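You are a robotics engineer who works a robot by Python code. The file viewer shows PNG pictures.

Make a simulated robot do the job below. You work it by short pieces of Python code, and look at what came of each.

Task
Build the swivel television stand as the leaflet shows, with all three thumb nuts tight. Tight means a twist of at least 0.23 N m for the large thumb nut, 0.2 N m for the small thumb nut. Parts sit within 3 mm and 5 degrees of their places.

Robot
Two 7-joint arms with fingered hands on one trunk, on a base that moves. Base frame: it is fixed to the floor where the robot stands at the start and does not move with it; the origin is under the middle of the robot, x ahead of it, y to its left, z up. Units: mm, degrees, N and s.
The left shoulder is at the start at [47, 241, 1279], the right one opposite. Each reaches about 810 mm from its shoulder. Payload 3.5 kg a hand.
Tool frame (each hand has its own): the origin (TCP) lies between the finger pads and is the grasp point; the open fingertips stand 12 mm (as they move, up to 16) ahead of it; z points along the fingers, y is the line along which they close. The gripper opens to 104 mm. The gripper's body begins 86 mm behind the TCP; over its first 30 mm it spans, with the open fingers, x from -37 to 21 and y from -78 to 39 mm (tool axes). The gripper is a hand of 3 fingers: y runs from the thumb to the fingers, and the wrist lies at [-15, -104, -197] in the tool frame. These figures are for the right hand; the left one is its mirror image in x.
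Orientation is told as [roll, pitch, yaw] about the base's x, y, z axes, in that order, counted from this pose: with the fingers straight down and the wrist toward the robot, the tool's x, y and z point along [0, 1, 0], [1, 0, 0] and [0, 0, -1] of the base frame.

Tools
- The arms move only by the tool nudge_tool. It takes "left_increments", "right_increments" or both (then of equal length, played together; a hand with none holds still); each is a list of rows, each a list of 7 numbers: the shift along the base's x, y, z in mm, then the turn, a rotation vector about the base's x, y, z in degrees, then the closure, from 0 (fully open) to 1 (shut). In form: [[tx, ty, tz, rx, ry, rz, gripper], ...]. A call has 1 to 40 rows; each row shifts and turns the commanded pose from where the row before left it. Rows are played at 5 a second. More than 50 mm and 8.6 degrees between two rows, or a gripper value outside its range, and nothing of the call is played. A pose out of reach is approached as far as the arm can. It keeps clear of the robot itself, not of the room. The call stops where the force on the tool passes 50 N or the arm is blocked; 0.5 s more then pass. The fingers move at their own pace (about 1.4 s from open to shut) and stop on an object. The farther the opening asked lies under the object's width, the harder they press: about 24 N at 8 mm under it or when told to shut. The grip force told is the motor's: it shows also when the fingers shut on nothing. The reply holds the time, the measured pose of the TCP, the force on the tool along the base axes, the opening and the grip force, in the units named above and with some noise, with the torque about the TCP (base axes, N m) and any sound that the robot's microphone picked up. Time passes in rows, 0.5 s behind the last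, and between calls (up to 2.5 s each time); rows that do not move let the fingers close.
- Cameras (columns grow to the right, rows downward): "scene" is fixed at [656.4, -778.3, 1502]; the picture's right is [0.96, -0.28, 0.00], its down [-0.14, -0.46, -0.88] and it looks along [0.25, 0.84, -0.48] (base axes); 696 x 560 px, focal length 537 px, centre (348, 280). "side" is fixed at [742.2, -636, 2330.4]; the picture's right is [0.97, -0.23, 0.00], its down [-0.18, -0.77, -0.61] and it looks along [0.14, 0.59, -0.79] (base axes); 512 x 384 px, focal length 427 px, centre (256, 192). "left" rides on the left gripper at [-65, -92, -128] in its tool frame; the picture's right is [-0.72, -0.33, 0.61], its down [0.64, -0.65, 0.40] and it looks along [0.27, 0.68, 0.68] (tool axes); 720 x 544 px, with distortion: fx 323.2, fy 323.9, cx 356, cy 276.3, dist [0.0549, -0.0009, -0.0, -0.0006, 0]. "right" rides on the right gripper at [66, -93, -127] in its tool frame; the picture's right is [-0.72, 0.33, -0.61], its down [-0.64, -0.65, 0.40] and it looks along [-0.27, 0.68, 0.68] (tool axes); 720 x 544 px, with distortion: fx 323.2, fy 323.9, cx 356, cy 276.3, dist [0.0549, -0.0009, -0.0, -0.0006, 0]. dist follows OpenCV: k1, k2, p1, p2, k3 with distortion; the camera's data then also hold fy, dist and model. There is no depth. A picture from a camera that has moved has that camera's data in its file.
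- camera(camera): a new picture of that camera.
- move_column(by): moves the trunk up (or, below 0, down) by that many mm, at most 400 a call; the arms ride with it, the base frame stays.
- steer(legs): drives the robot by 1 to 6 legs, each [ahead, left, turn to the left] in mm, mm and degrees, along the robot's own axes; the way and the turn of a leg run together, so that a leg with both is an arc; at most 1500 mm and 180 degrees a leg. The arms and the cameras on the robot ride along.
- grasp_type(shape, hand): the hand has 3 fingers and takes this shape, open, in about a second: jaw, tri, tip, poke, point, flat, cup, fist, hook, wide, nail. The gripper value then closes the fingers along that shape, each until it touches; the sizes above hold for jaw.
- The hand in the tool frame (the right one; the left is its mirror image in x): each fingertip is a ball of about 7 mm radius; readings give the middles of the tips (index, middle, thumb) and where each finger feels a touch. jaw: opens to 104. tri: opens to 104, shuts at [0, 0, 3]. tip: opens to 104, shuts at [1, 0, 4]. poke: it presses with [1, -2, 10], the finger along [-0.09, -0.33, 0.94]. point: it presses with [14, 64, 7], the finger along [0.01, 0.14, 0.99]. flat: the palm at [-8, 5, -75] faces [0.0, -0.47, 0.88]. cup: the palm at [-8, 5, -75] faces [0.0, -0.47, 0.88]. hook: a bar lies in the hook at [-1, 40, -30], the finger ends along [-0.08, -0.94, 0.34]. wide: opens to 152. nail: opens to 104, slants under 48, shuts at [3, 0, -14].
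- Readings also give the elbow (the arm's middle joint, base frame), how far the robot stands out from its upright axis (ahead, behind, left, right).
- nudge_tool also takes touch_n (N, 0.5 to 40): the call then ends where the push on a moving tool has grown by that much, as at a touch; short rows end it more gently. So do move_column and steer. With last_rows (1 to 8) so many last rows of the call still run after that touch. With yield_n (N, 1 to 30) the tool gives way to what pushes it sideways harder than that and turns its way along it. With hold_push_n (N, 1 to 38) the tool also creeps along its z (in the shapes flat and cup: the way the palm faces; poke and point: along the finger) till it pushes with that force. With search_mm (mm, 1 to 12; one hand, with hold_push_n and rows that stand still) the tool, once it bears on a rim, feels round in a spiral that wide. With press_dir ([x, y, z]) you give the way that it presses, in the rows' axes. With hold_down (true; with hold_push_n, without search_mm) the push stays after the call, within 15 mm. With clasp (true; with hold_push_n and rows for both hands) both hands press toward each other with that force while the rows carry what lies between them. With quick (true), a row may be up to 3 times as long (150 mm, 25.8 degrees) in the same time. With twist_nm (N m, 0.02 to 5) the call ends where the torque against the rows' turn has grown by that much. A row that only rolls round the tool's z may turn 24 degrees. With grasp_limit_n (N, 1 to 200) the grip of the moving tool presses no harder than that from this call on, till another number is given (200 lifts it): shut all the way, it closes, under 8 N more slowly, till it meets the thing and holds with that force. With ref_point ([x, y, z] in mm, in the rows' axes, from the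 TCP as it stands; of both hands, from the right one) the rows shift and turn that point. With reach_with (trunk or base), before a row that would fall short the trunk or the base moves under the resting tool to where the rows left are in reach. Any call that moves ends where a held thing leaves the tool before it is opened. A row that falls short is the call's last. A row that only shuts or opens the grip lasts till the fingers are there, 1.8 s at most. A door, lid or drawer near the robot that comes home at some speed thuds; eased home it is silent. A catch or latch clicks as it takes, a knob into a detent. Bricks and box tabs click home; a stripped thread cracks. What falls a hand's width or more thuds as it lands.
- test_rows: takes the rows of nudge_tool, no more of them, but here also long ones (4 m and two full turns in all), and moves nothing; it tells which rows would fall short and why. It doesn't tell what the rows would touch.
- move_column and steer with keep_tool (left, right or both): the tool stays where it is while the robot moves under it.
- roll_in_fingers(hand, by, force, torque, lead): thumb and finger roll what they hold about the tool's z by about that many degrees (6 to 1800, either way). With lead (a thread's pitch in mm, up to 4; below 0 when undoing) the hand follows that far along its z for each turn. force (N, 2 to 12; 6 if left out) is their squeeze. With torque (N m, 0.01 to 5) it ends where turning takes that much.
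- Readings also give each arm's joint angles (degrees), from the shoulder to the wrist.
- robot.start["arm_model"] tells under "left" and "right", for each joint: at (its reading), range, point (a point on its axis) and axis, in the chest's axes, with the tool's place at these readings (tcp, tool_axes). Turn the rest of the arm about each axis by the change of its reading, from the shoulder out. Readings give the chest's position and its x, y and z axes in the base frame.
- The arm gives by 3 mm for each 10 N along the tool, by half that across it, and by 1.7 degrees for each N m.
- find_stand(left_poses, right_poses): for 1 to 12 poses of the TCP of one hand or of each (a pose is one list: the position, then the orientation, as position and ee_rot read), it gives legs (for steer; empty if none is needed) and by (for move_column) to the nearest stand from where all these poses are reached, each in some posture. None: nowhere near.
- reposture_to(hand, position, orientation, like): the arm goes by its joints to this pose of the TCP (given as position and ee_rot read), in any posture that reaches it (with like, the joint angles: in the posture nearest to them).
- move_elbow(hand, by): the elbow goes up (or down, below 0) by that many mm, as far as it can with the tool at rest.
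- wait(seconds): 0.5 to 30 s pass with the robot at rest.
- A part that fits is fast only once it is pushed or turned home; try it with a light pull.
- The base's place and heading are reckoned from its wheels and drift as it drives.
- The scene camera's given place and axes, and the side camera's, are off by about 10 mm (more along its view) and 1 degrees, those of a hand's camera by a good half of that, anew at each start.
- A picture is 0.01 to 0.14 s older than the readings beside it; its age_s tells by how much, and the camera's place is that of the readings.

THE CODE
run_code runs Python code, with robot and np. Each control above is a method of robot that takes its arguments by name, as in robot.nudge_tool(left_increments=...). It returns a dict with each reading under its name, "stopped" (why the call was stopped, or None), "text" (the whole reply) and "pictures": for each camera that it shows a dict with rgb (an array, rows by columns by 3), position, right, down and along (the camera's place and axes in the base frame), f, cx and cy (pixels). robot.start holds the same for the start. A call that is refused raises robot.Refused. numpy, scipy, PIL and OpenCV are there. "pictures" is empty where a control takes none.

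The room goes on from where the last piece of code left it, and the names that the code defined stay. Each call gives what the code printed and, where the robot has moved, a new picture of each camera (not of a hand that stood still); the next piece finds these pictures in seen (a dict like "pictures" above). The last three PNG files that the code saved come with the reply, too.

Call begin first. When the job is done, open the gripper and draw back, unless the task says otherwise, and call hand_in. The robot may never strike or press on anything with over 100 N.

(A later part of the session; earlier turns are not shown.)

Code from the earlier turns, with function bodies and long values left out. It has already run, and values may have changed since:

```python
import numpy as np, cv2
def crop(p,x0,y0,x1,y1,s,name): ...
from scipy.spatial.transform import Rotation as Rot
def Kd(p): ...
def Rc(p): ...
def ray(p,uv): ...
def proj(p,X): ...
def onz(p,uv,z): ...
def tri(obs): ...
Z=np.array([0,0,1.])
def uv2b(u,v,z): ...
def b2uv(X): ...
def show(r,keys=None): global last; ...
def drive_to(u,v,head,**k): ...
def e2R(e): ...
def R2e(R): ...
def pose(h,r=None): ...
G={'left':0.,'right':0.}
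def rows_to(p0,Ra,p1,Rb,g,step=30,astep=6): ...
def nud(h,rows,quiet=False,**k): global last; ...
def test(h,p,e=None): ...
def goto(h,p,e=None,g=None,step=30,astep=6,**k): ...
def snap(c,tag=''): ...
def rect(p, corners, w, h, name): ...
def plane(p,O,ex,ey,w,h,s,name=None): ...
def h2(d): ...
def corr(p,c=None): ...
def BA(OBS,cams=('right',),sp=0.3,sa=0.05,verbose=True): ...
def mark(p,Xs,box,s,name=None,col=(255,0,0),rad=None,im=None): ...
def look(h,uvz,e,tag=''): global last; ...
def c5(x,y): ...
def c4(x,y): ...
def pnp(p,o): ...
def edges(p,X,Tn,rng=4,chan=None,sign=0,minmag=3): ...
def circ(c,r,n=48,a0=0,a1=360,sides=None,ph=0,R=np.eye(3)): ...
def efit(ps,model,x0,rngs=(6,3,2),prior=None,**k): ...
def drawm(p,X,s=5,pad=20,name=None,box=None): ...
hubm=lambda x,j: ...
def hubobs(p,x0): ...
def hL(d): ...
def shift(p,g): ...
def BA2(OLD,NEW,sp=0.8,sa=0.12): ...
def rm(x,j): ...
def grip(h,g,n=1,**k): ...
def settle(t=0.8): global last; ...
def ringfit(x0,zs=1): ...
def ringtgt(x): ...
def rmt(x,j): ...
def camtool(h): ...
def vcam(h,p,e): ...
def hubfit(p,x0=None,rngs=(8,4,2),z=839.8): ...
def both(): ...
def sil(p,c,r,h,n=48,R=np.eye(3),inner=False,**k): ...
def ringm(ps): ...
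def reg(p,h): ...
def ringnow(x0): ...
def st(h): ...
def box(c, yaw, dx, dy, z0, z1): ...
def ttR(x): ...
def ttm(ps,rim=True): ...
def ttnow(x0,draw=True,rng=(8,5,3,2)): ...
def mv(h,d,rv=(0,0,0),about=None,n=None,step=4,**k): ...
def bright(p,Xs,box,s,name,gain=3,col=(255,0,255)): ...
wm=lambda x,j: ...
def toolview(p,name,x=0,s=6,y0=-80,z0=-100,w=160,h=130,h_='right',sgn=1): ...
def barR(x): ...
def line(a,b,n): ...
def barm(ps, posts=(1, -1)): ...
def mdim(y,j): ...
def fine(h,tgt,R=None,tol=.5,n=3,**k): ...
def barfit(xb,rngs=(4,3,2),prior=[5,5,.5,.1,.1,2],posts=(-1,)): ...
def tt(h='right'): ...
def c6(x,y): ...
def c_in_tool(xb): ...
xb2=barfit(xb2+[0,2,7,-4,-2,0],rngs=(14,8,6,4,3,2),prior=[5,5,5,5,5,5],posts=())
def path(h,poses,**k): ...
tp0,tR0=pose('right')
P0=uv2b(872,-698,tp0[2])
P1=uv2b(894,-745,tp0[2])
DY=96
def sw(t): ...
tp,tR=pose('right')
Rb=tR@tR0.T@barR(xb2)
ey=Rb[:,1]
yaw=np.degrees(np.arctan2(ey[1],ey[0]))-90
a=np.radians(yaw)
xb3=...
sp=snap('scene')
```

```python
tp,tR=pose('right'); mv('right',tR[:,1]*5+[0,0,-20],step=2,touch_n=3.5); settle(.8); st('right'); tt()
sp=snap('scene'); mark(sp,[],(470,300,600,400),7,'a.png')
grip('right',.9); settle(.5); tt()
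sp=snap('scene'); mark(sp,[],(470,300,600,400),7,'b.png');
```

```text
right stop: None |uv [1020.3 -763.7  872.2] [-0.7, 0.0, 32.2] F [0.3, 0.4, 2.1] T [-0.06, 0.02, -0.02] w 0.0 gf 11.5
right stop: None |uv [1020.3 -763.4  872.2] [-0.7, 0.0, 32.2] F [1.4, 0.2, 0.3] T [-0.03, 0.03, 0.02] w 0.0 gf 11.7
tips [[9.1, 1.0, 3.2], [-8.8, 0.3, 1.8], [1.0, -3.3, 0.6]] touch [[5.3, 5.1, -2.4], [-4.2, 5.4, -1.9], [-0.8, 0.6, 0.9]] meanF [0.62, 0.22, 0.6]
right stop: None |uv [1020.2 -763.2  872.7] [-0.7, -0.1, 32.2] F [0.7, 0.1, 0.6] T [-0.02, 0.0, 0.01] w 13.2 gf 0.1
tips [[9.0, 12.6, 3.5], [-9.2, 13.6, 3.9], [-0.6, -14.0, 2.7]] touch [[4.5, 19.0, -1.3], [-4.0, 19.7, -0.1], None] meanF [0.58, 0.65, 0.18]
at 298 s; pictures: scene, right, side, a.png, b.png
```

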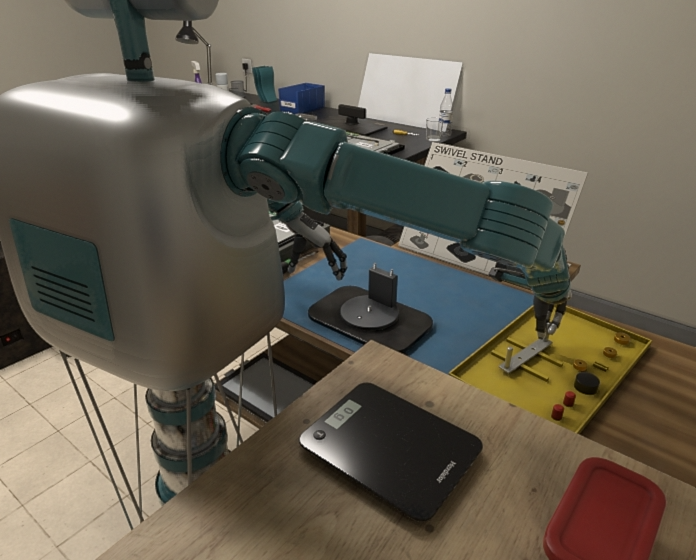

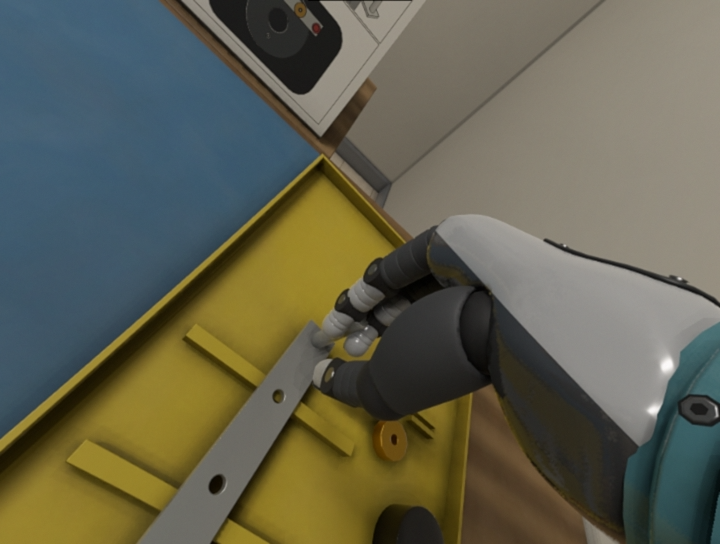

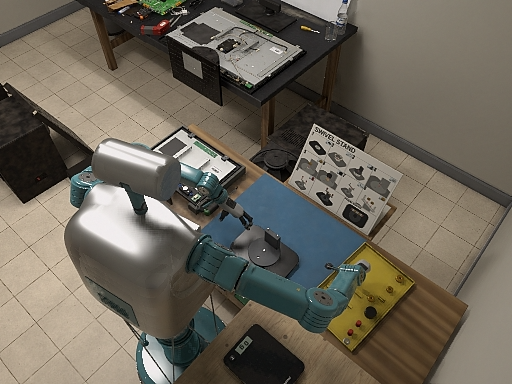

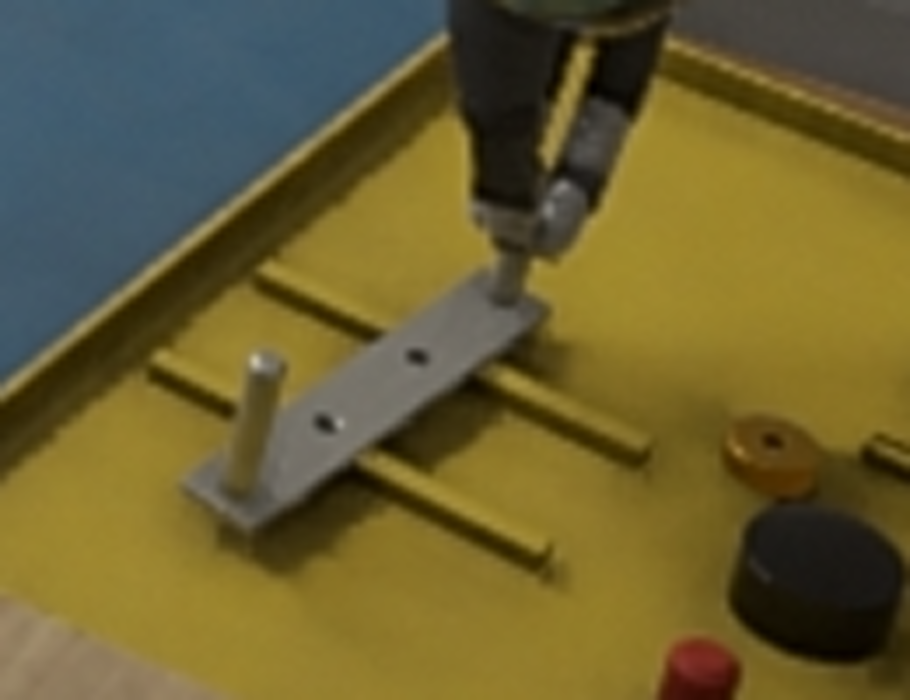

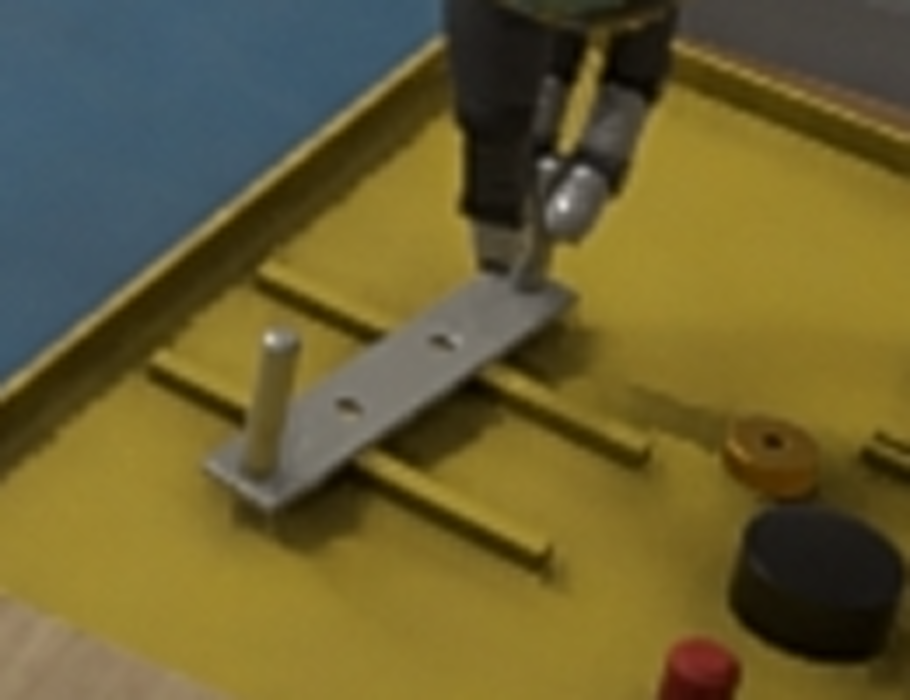

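```python
p=corr(snap('right')); h1=onz(p,(278.5,396),838.7); h2_=onz(p,(217.5,484),838.7); d=h2_-h1; print(np.linalg.norm(d))
xb3=barfit(np.array([*(h1+h2_)/2,0,0,np.degrees(np.arctan2(d[1],d[0]))-90]),prior=[5,5,2,.5,.5,3],posts=())
tp,tR=pose('right'); gs_=np.linspace(.9,.38,13)[1:]
nud('right',[[*(-tR[:,1]*(27+8)/12),0,0,0,g] for g in gs_]); settle(.8); tt()
sp=snap('scene'); mark(sp,[],(470,300,600,400),7,'b.png');
```

```text
46.250474425548994
bar [ 973.3  -750.48  841.04] [  -3.37   -0.   -245.42] 0.23 [53] post in tool [ 1.02 17.28 34.8 ] centre in tool [  9.79 -48.11  32.96]
right stop: None |uv [ 986.5 -762.4  872.1] [-0.7, 0.0, 32.2] F [1.3, 0.1, -0.4] T [0.03, 0.05, -0.03] w 67.4 gf 0.1
tips [[9.3, 38.8, 4.6], [-9.3, 39.5, 4.1], [-0.1, -40.7, 2.8]] touch [[4.8, 43.5, 3.6], [-3.8, 45.4, 1.1], None] meanF [0.5, -0.11, 0.01]
at 302 s; pictures: scene, right, side, a.png, b.png
```

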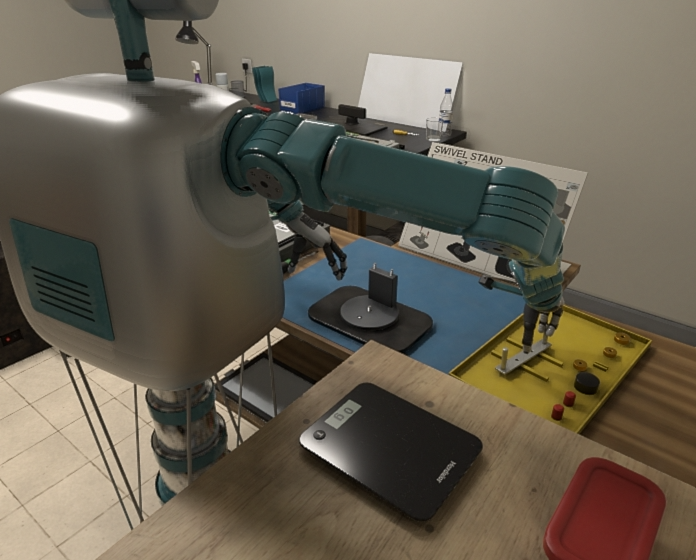

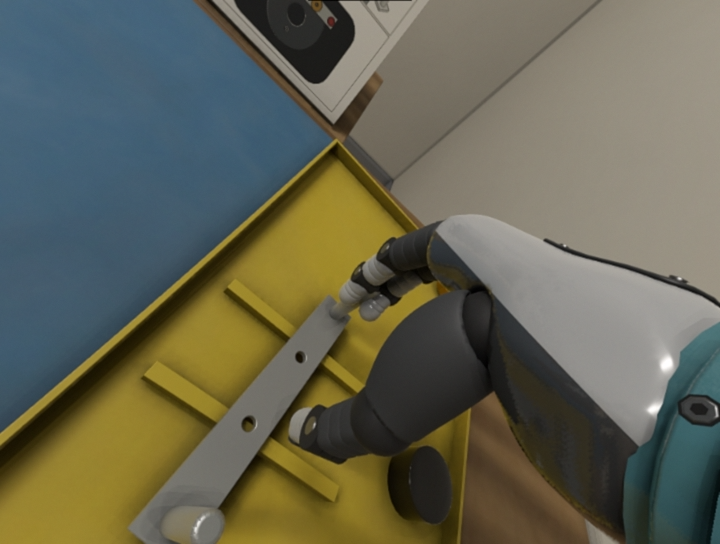

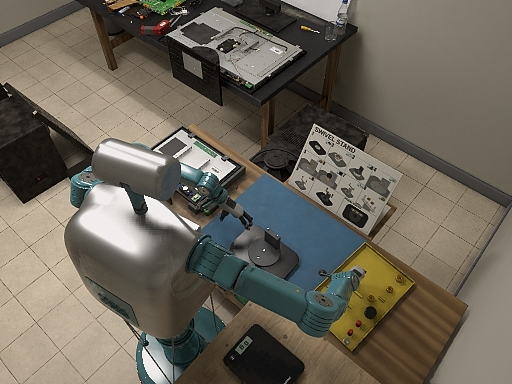

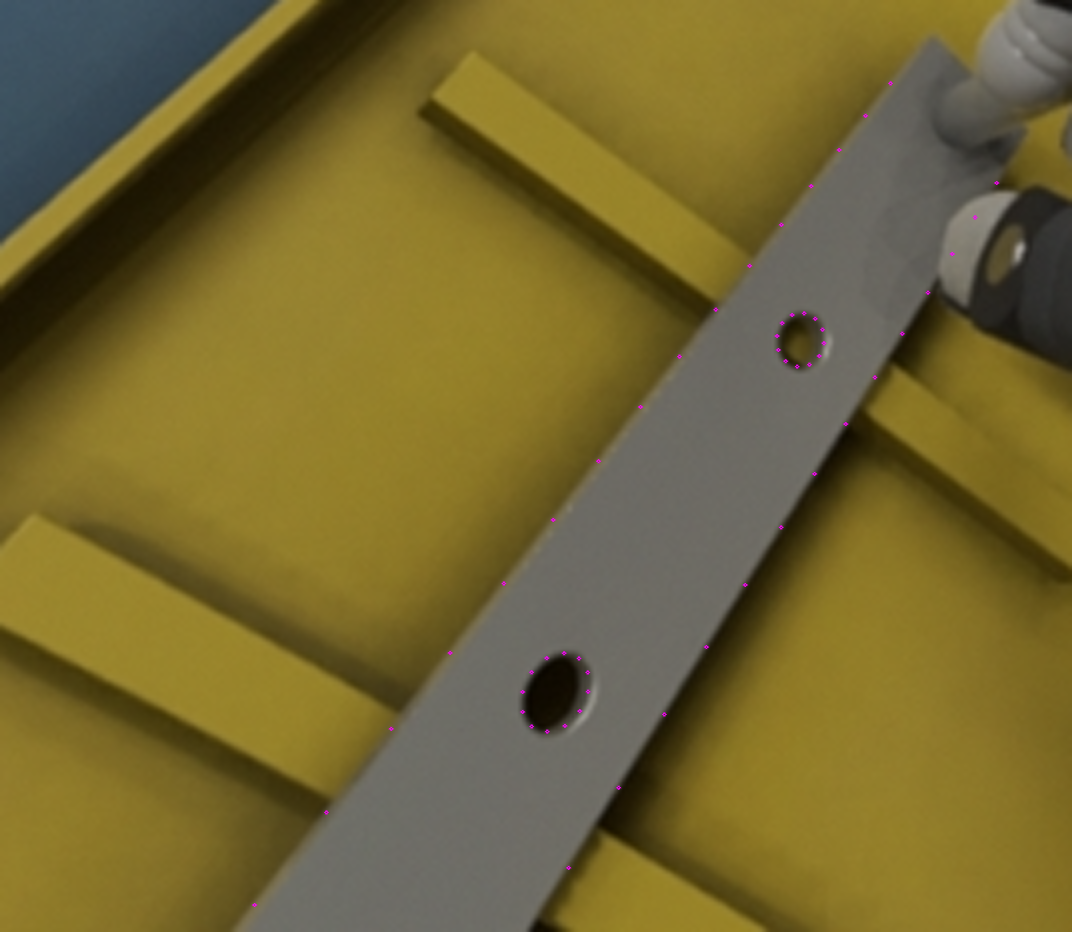

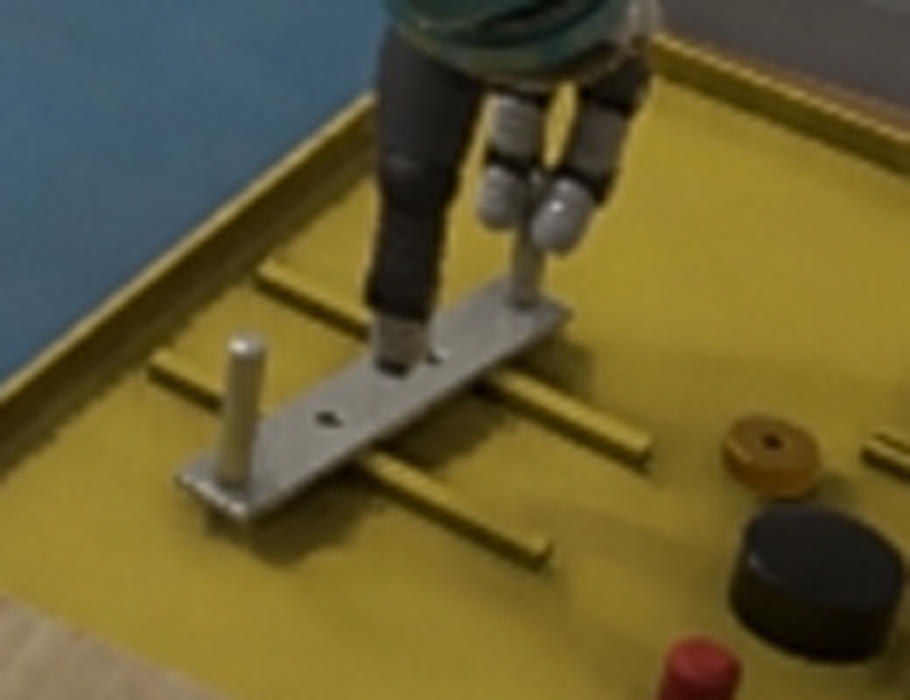

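```python
def barpx(a,b,z=839.5,**k):
    p=corr(snap('right')); h1=onz(p,a,z); h2_=onz(p,b,z); d=h2_-h1
    return barfit(np.array([*(h1+h2_)/2,0,0,np.degrees(np.arctan2(d[1],d[0]))%360-90]),prior=[5,5,2,1,1,3],**k)
xb3=barpx((300.5,357),(248.7,423.5),posts=(1,))
tp,tR=pose('right'); piv=tp+tR@[0,45,2]; dy=xb3[5]-90-R2e(tR)[2]; print(dy)
mv('right',(0,0,0),(0,0,dy),about=piv,n=8); settle(.8); tt()
xb3=barfit(xb3,rngs=(14,8,5,3,2),prior=[5,5,2,1,1,5],posts=(1,))
```

```text
bar [ 963.35 -748.26  843.71] [ -2.29   0.01 112.47] 0.16 [65] post in tool [ 1.82 40.78 29.45] centre in tool [ 12.98 -24.26  28.19]
-9.730294626416487
right stop: None |uv [ 985.9 -753.7  872.7] [-0.6, 0.0, 22.6] F [0.6, -0.2, -0.6] T [-0.02, 0.06, 0.01] w 64.2 gf 0.0
tips [[9.3, 38.8, 4.6], [-9.4, 40.3, 4.1], [-0.1, -40.7, 2.8]] touch [[4.7, 45.1, 4.1], [-4.2, 44.7, 3.0], None] meanF [0.2, -0.24, -0.41]
bar [ 965.36 -744.67  842.76] [ -2.64   0.15 107.74] 0.23 [64] post in tool [-1.42 43.64 31.15] centre in tool [  4.18 -22.11  30.  ]
at 304 s; pictures: scene, right, side, a.png
```

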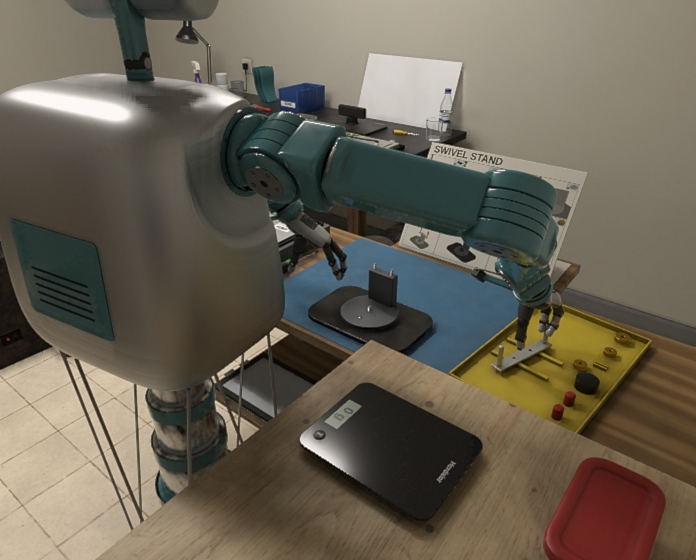

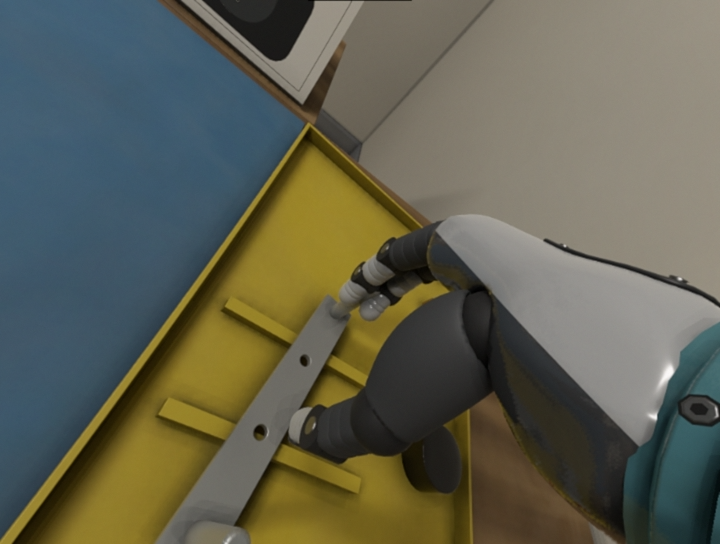

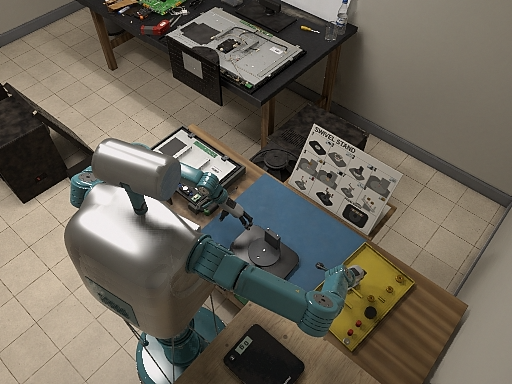

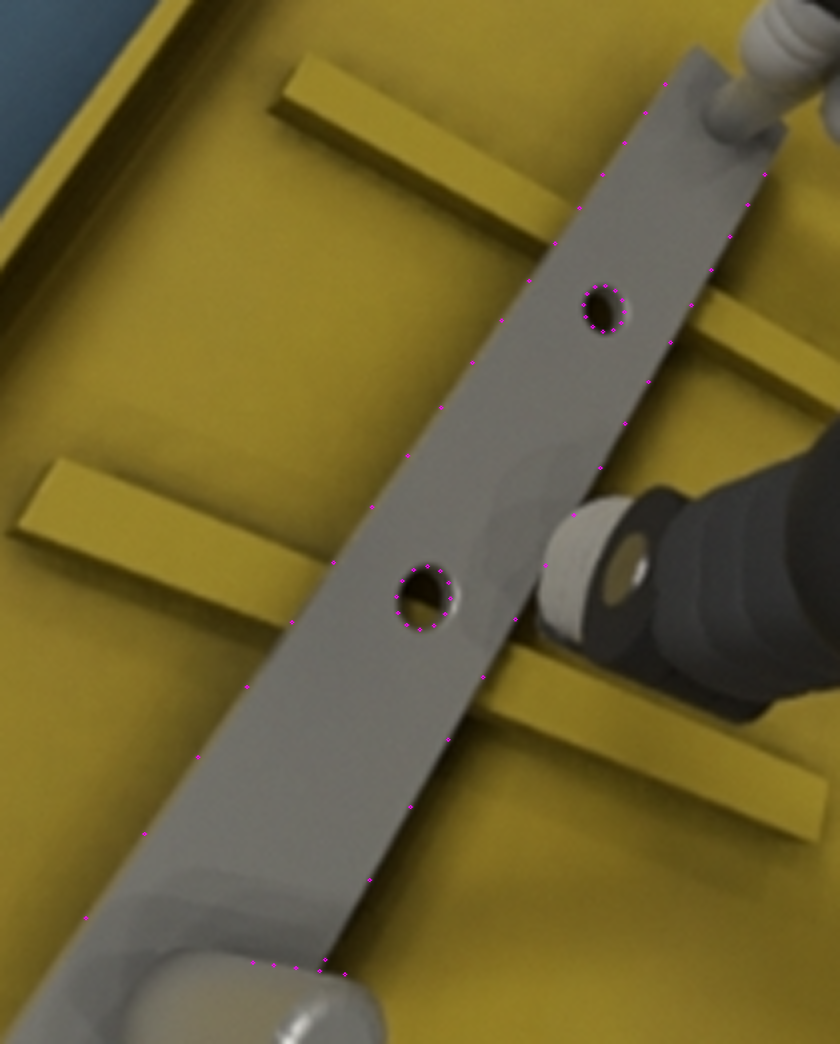

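```python
mv('right',uv2b(3,6,0),step=2); settle(.6)
xb3=barfit(xb3+[1,3,0,0,0,3],rngs=(10,8,5,3,2),prior=[5,5,2,1,1,5],posts=(1,))
tp,tR=pose('right'); piv=tp+tR@[0,45,2]
path('right',[(piv+Rot.from_rotvec(-a*tR[:,0],degrees=True).apply(tp-piv),Rot.from_rotvec(-a*tR[:,0],degrees=True).as_matrix()@tR) for a in np.arange(1,19)],touch_n=5); settle(.6); st('right'); tt()
sp=snap('scene'); mark(sp,[],(470,300,600,400),7,'b.png');
```

```text
right stop: None |uv [ 988.5 -746.2  872.6] [-0.6, 0.0, 22.6] F [0.3, 0.3, -1.2] T [-0.01, 0.04, 0.01] w 64.6 gf 0.1
bar [ 969.72 -743.52  842.85] [ -2.67   0.19 115.35] 0.44 [32] post in tool [ 1.87 46.99 31.14] centre in tool [ -1.27 -18.92  29.67]
right stop: None |uv [ 990.4 -748.2  858.6] [-0.6, -17.9, 22.8] F [-0.8, -0.1, 1.0] T [0.01, 0.14, 0.02] w 64.3 gf 0.1
right stop: None |uv [ 990.2 -748.6  858.4] [-0.6, -17.8, 22.9] F [-1.0, -1.6, 0.3] T [0.01, 0.12, 0.05] w 64.6 gf 0.0
tips [[8.8, 39.8, 4.1], [-8.3, 39.8, 3.7], [-0.1, -40.7, 2.8]] touch [[5.4, 43.5, 11.4], [-4.4, 42.4, 10.4], [3.8, -41.2, 8.2]] meanF [-0.47, -0.22, 0.36]
at 311 s; pictures: scene, right, side, a.png, b.png
```

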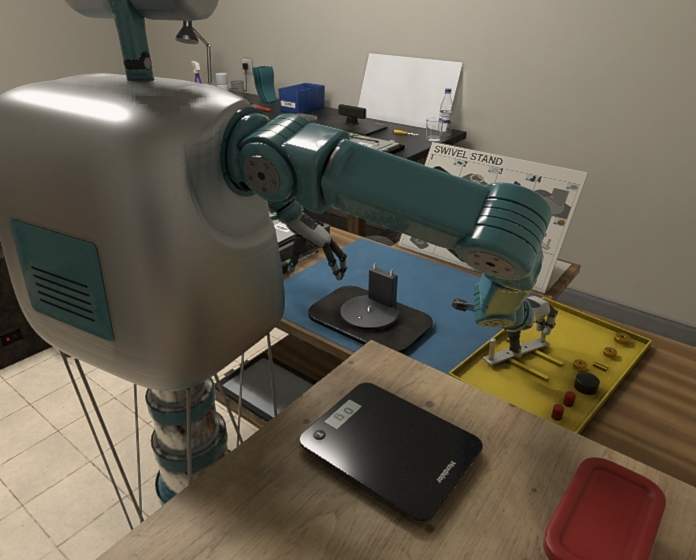

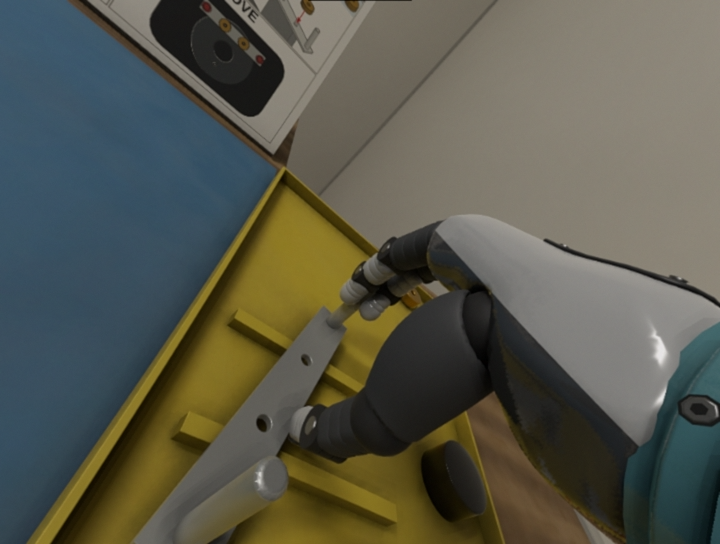

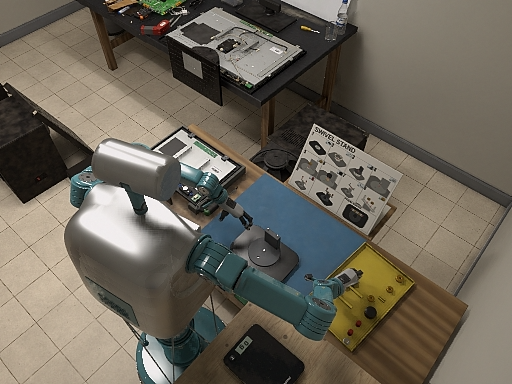

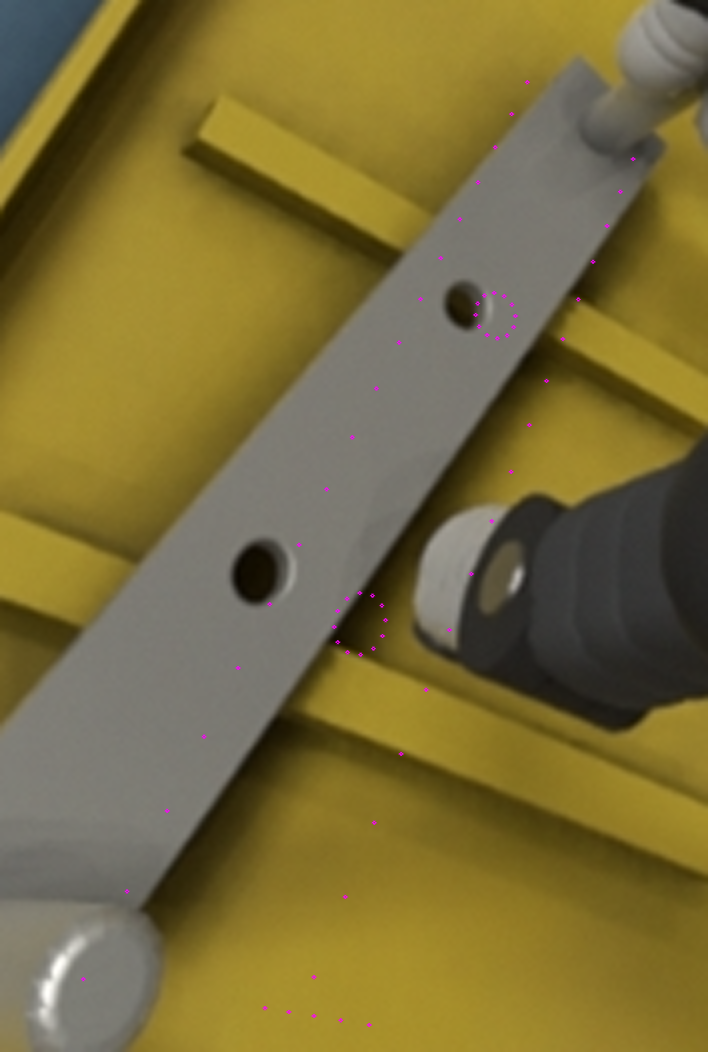

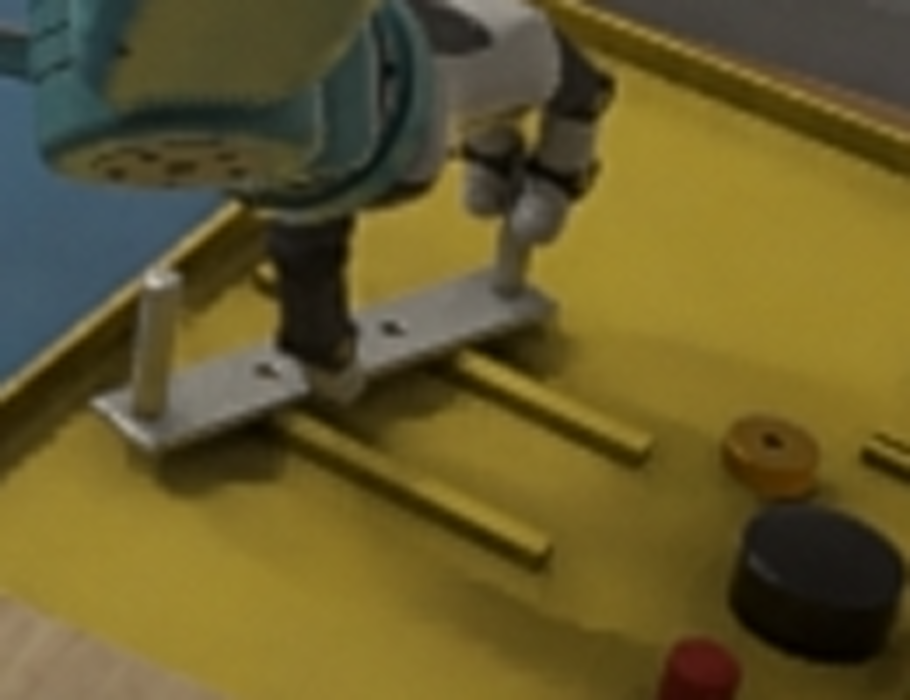

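```python
tp,tR=pose('right'); piv=tp+tR@[0,-41,9]
path('right',[(piv+Rot.from_rotvec(-a*tR[:,0],degrees=True).apply(tp-piv),Rot.from_rotvec(-a*tR[:,0],degrees=True).as_matrix()@tR) for a in np.arange(1,6)],touch_n=6); settle(.6); st('right'); tt()
sp=snap('scene'); mark(sp,[],(470,300,600,400),7,'b.png');
```

```text
right stop: None |uv [ 988.1 -747.4  861.4] [-0.6, -22.9, 23.0] F [0.0, -0.6, -0.3] T [-0.05, -0.01, 0.02] w 64.3 gf 0.0
right stop: None |uv [ 988.5 -747.6  861.6] [-0.7, -23.2, 23.2] F [-0.3, -1.2, -0.5] T [-0.02, 0.04, -0.01] w 63.6 gf 0.2
tips [[9.9, 39.0, 4.0], [-8.8, 37.7, 2.4], [-0.4, -41.5, 2.7]] touch [[4.4, 42.5, 10.9], [-5.3, 41.0, 9.3], None] meanF [0.04, -0.05, -0.52]
at 313 s; pictures: scene, right, side, b.png
```

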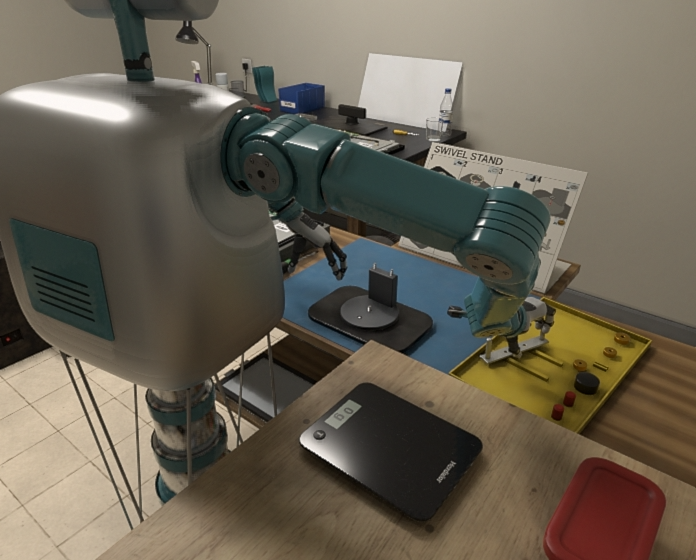

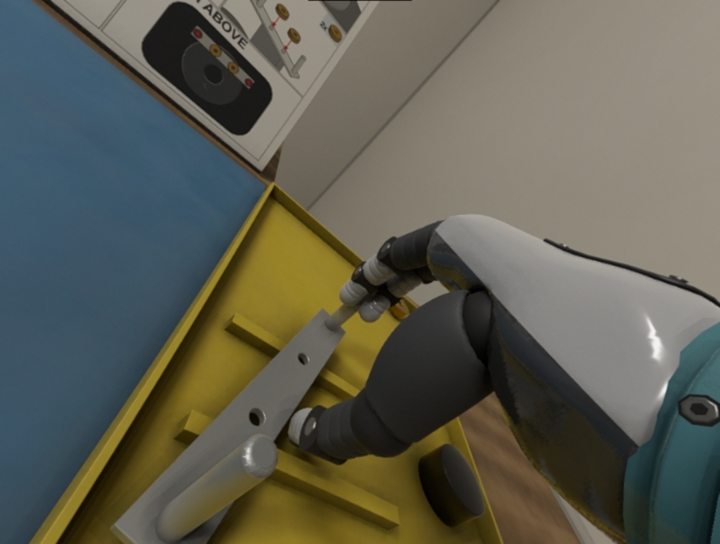

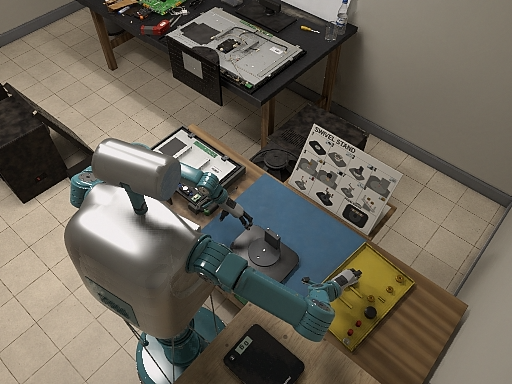

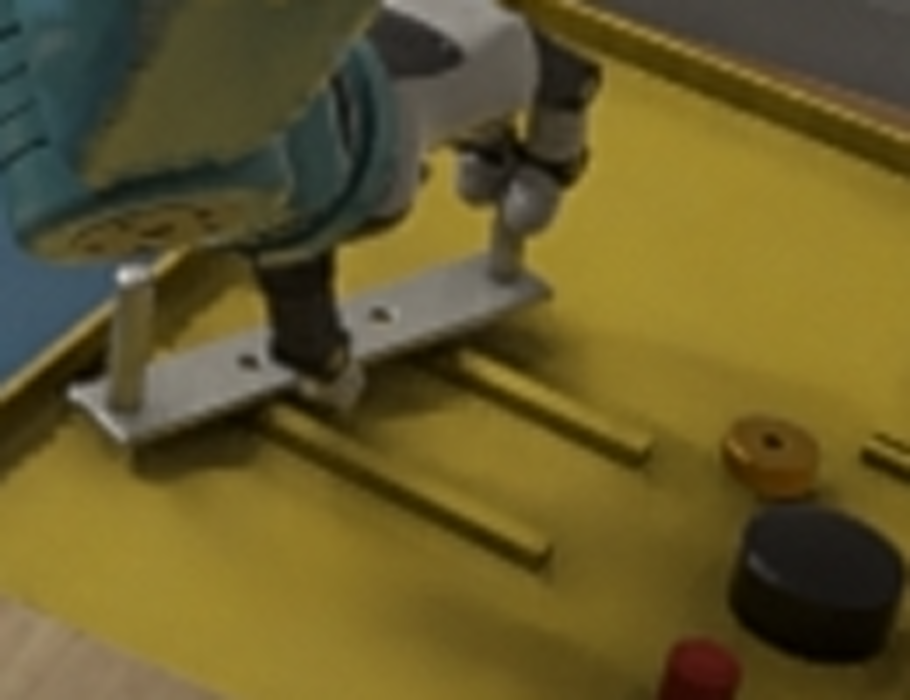

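```python
def arc(piv,axis,angs,**k):
    tp,tR=pose('right'); return path('right',[(piv+Rot.from_rotvec(a*axis,degrees=True).apply(tp-piv),Rot.from_rotvec(a*axis,degrees=True).as_matrix()@tR) for a in angs],**k)
tp,tR=pose('right'); arc(tp+tR@[0,-41,9],tR[:,0],np.arange(1,6)); settle(.5)
tp,tR=pose('right'); arc(tp+tR@[0,42,10],tR[:,0],np.arange(1,7)); settle(.8); tt()
sp=snap('scene'); mark(sp,[],(470,300,600,400),7,'b.png');
```

```text
right stop: None |uv [ 991.6 -749.   857.4] [-0.8, -18.1, 22.9] F [-0.5, 0.5, 0.4] T [0.01, -0.03, 0.01] w 64.4 gf 0.0
right stop: None |uv [ 989.9 -748.6  861.3] [-0.7, -12.2, 22.9] F [-0.4, -0.4, -1.6] T [-0.02, -0.04, 0.0] w 64.9 gf 0.1
tips [[9.1, 38.9, 4.4], [-9.5, 38.7, 3.0], [-0.4, -41.5, 2.7]] touch [[5.0, 42.8, 6.2], [-5.2, 43.8, 9.2], None] meanF [-0.27, 0.07, -0.84]
at 318 s; pictures: scene, right, side, b.png
```

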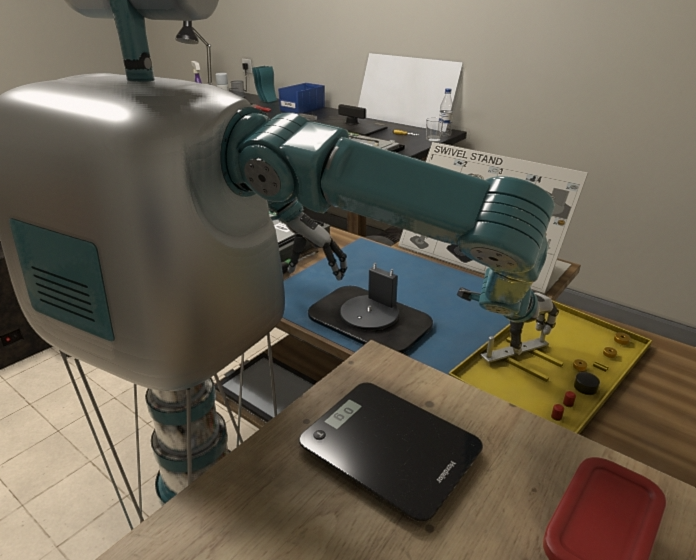

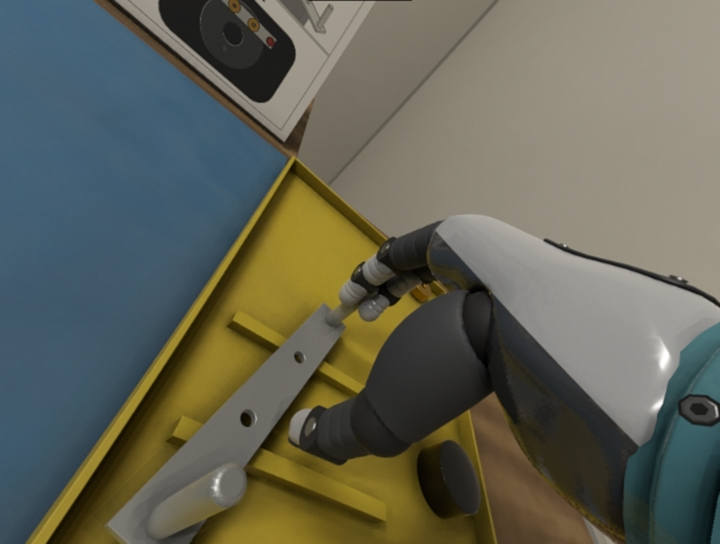

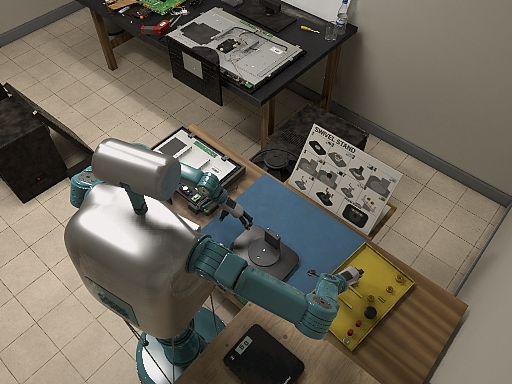

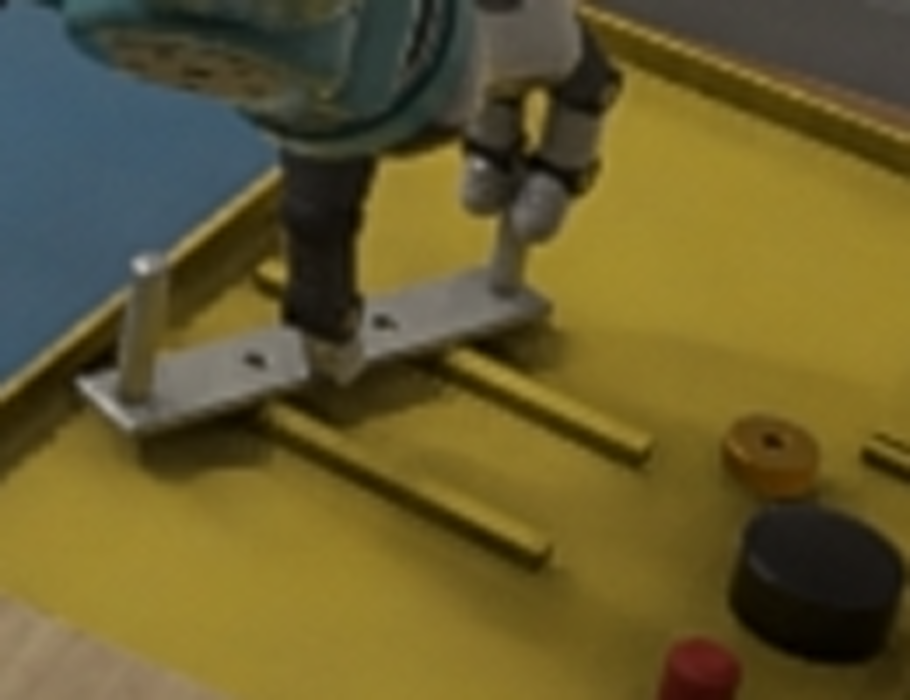

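```python
def barholes(p=None,z=840):
    # find the two holes near the model by dark blobs
    return None
xb3=barpx((299.3,357),(248,418.5),posts=(1,))
def thumboff(xb):
    tp,tR=pose('right'); t=tp+tR@[0,-41,9]; l=barR(xb).T@(t-xb[:3]); print('thumb in bar frame',l,'ends',b2uv(xb[:3]+barR(xb)[:,1]*78),b2uv(xb[:3]-barR(xb)[:,1]*78)); return l
l=thumboff(xb3)
def barsearch(xb,dys):
    p=corr(snap('right')); best=[]
    for dy in dys:
        piv=xb[:3]-barR(xb)[:,1]*66; x=xb.copy(); x[5]+=dy; x[:3]=piv+barR(x)[:,1]*66
        x,e,n=efit([p],barm([p],(1,)),x,rngs=(6,4,3,2),prior=[5,5,2,1,1,3]); best.append((e/n[0]**2,x))
    return barfit(min(best,key=lambda t:t[0])[1],prior=[5,5,2,1,1,3],posts=(1,))
tp,tR=pose('right'); arc(tp+tR@[0,42,8],Z,-np.arange(1,9)*2); settle(.8); tt()
xb3=barsearch(xb3,[0,-3,-6,-9,-12]); l=thumboff(xb3)
sp=snap('scene'); mark(sp,[],(470,300,600,400),7,'b.png');
```

```text
bar [ 972.48 -727.9   843.02] [-1.06  1.1  98.52] 0.13 [68] post in tool [ 0.03 35.49 29.78] centre in tool [ 16.27 -26.68  14.71]
thumb in bar frame [-19.52  10.79   2.19] ends [ 903.3  -691.91  844.71] [1041.65 -763.9   841.33]
right stop: None |uv [ 994.9 -737.8  863.1] [-0.6, -11.9, 6.5] F [-0.7, 0.4, -0.6] T [-0.05, -0.07, -0.04] w 63.6 gf 0.1
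tips [[8.3, 37.7, 4.4], [-8.7, 41.6, 3.4], [-0.4, -41.5, 2.7]] touch [[4.6, 42.8, 10.0], [-4.8, 43.5, 7.6], None] meanF [0.1, 0.35, 1.09]
bar [ 974.67 -725.39  841.06] [-0.77  0.03 96.84] 0.23 [60] post in tool [ 1.13 36.9  31.06] centre in tool [  0.96 -27.58  16.98]
thumb in bar frame [-0.95 14.82  4.93] ends [ 906.56 -687.39  841.23] [1042.79 -763.4   840.9 ]
at 320 s; pictures: scene, right, side, a.png, b.png
```

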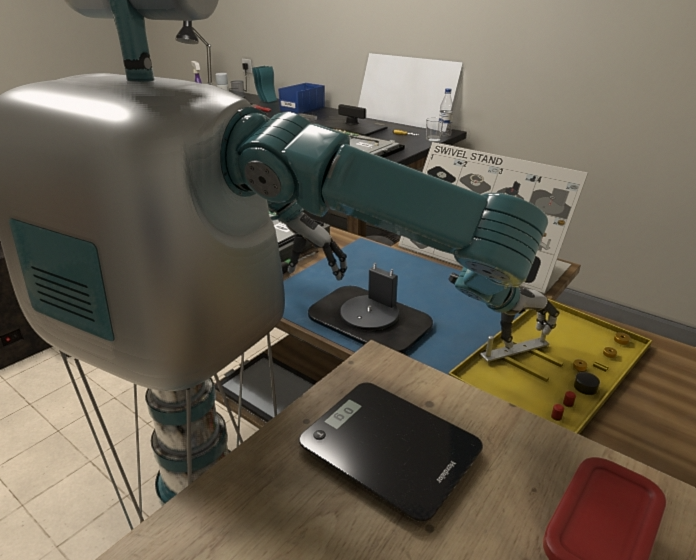

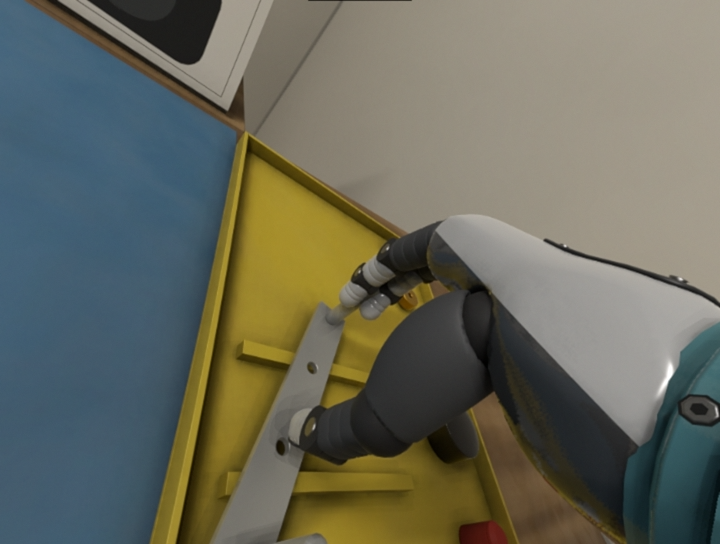

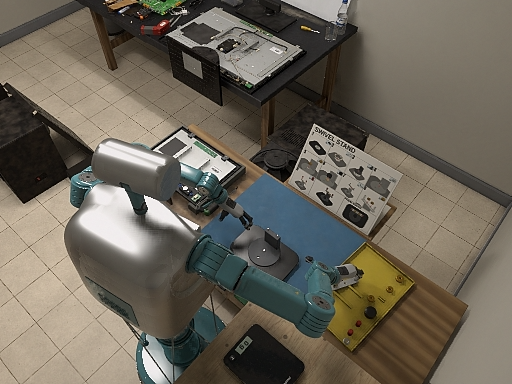

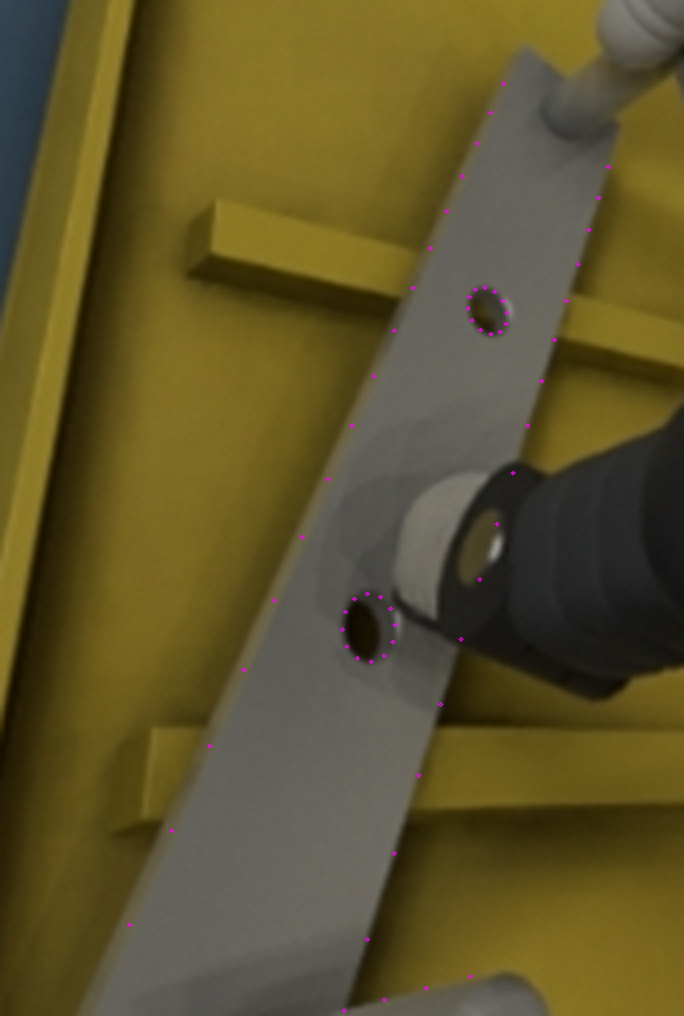

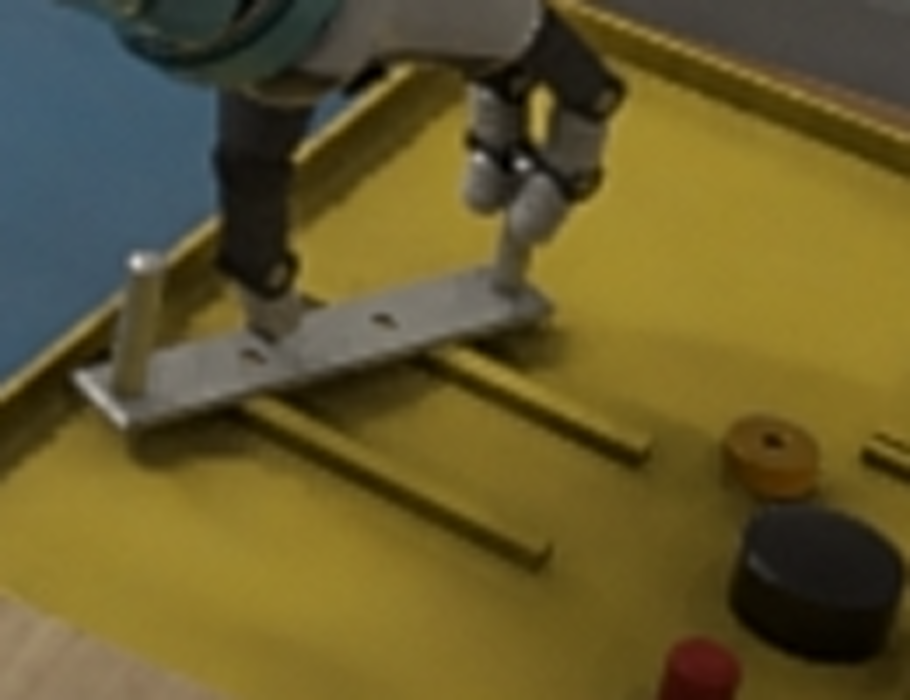

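```python
tp,tR=pose('right'); arc(tp+tR@[0,42,9],tR[:,0],-np.arange(1,11)*.7,touch_n=3.5); settle(.6); st('right'); tt()
tp,tR=pose('right'); arc(tp+tR@[0,42,9],tR[:,0],[-.6]); settle(.6); st('right'); tt()
tp,tR=pose('right'); arc(tp+tR@[0,42,9],Z,np.arange(1,14)*1.5); settle(.8); st('right'); tt()
xb3=barsearch(xb3,[0,5,10,15,19,22]); l=thumboff(xb3)
sp=snap('scene'); mark(sp,[],(470,300,600,400),7,'b.png');
```

```text
right stop: stopped in row 7 (right hand): the force on the tool changed by as much as was asked; the  |uv [ 994.7 -738.8  859.9] [-0.7, -16.3, 6.9] F [-0.4, 0.0, -0.7] T [0.03, -0.01, 0.01] w 64.5 gf 0.1
right stop: None |uv [ 994.9 -738.8  859.8] [-0.7, -16.3, 6.9] F [1.4, -0.8, -0.3] T [-0.02, 0.01, 0.0] w 64.5 gf 0.0
tips [[8.8, 40.0, 4.4], [-8.7, 40.2, 3.9], [0.4, -39.9, 2.2]] touch None meanF [-0.41, -0.45, 0.56]
right stop: None |uv [ 994.8 -738.6  859.8] [-0.9, -16.6, 6.8] F [-1.1, 0.3, 2.2] T [0.01, 0.13, -0.01] w 64.2 gf 0.1
right stop: None |uv [ 994.8 -738.5  859.8] [-0.8, -16.6, 6.8] F [0.4, 0.0, 3.0] T [0.04, 0.1, -0.04] w 64.1 gf 0.1
tips [[8.8, 40.0, 4.4], [-9.3, 39.2, 5.2], [0.4, -39.9, 2.2]] touch [None, None, [3.4, -45.0, 11.3]] meanF [-0.34, 0.48, 2.47]
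right stop: None |uv [ 989.6 -751.3  858.6] [-0.9, -16.9, 26.2] F [0.3, 0.1, 0.5] T [-0.01, 0.0, -0.01] w 65.4 gf 0.1
right stop: None |uv [ 989.7 -751.1  858.7] [-0.9, -16.9, 26.2] F [0.1, 0.4, 1.1] T [-0.01, -0.03, -0.02] w 65.4 gf 0.0
tips [[8.8, 38.9, 3.6], [-9.3, 39.2, 5.2], [0.3, -40.5, 3.3]] touch None meanF [-0.28, -0.24, -0.03]
bar [ 976.3  -730.12  842.17] [  0.1    0.19 103.1 ] 0.62 [45] post in tool [ 3.89 40.56 29.74] centre in tool [ 18.56 -20.89  10.64]
thumb in bar frame [-22.55  15.08  -3.98] ends [ 904.45 -699.76  842.39] [1048.15 -760.48  841.95]
at 328 s; pictures: scene, right, side, a.png, b.png
```

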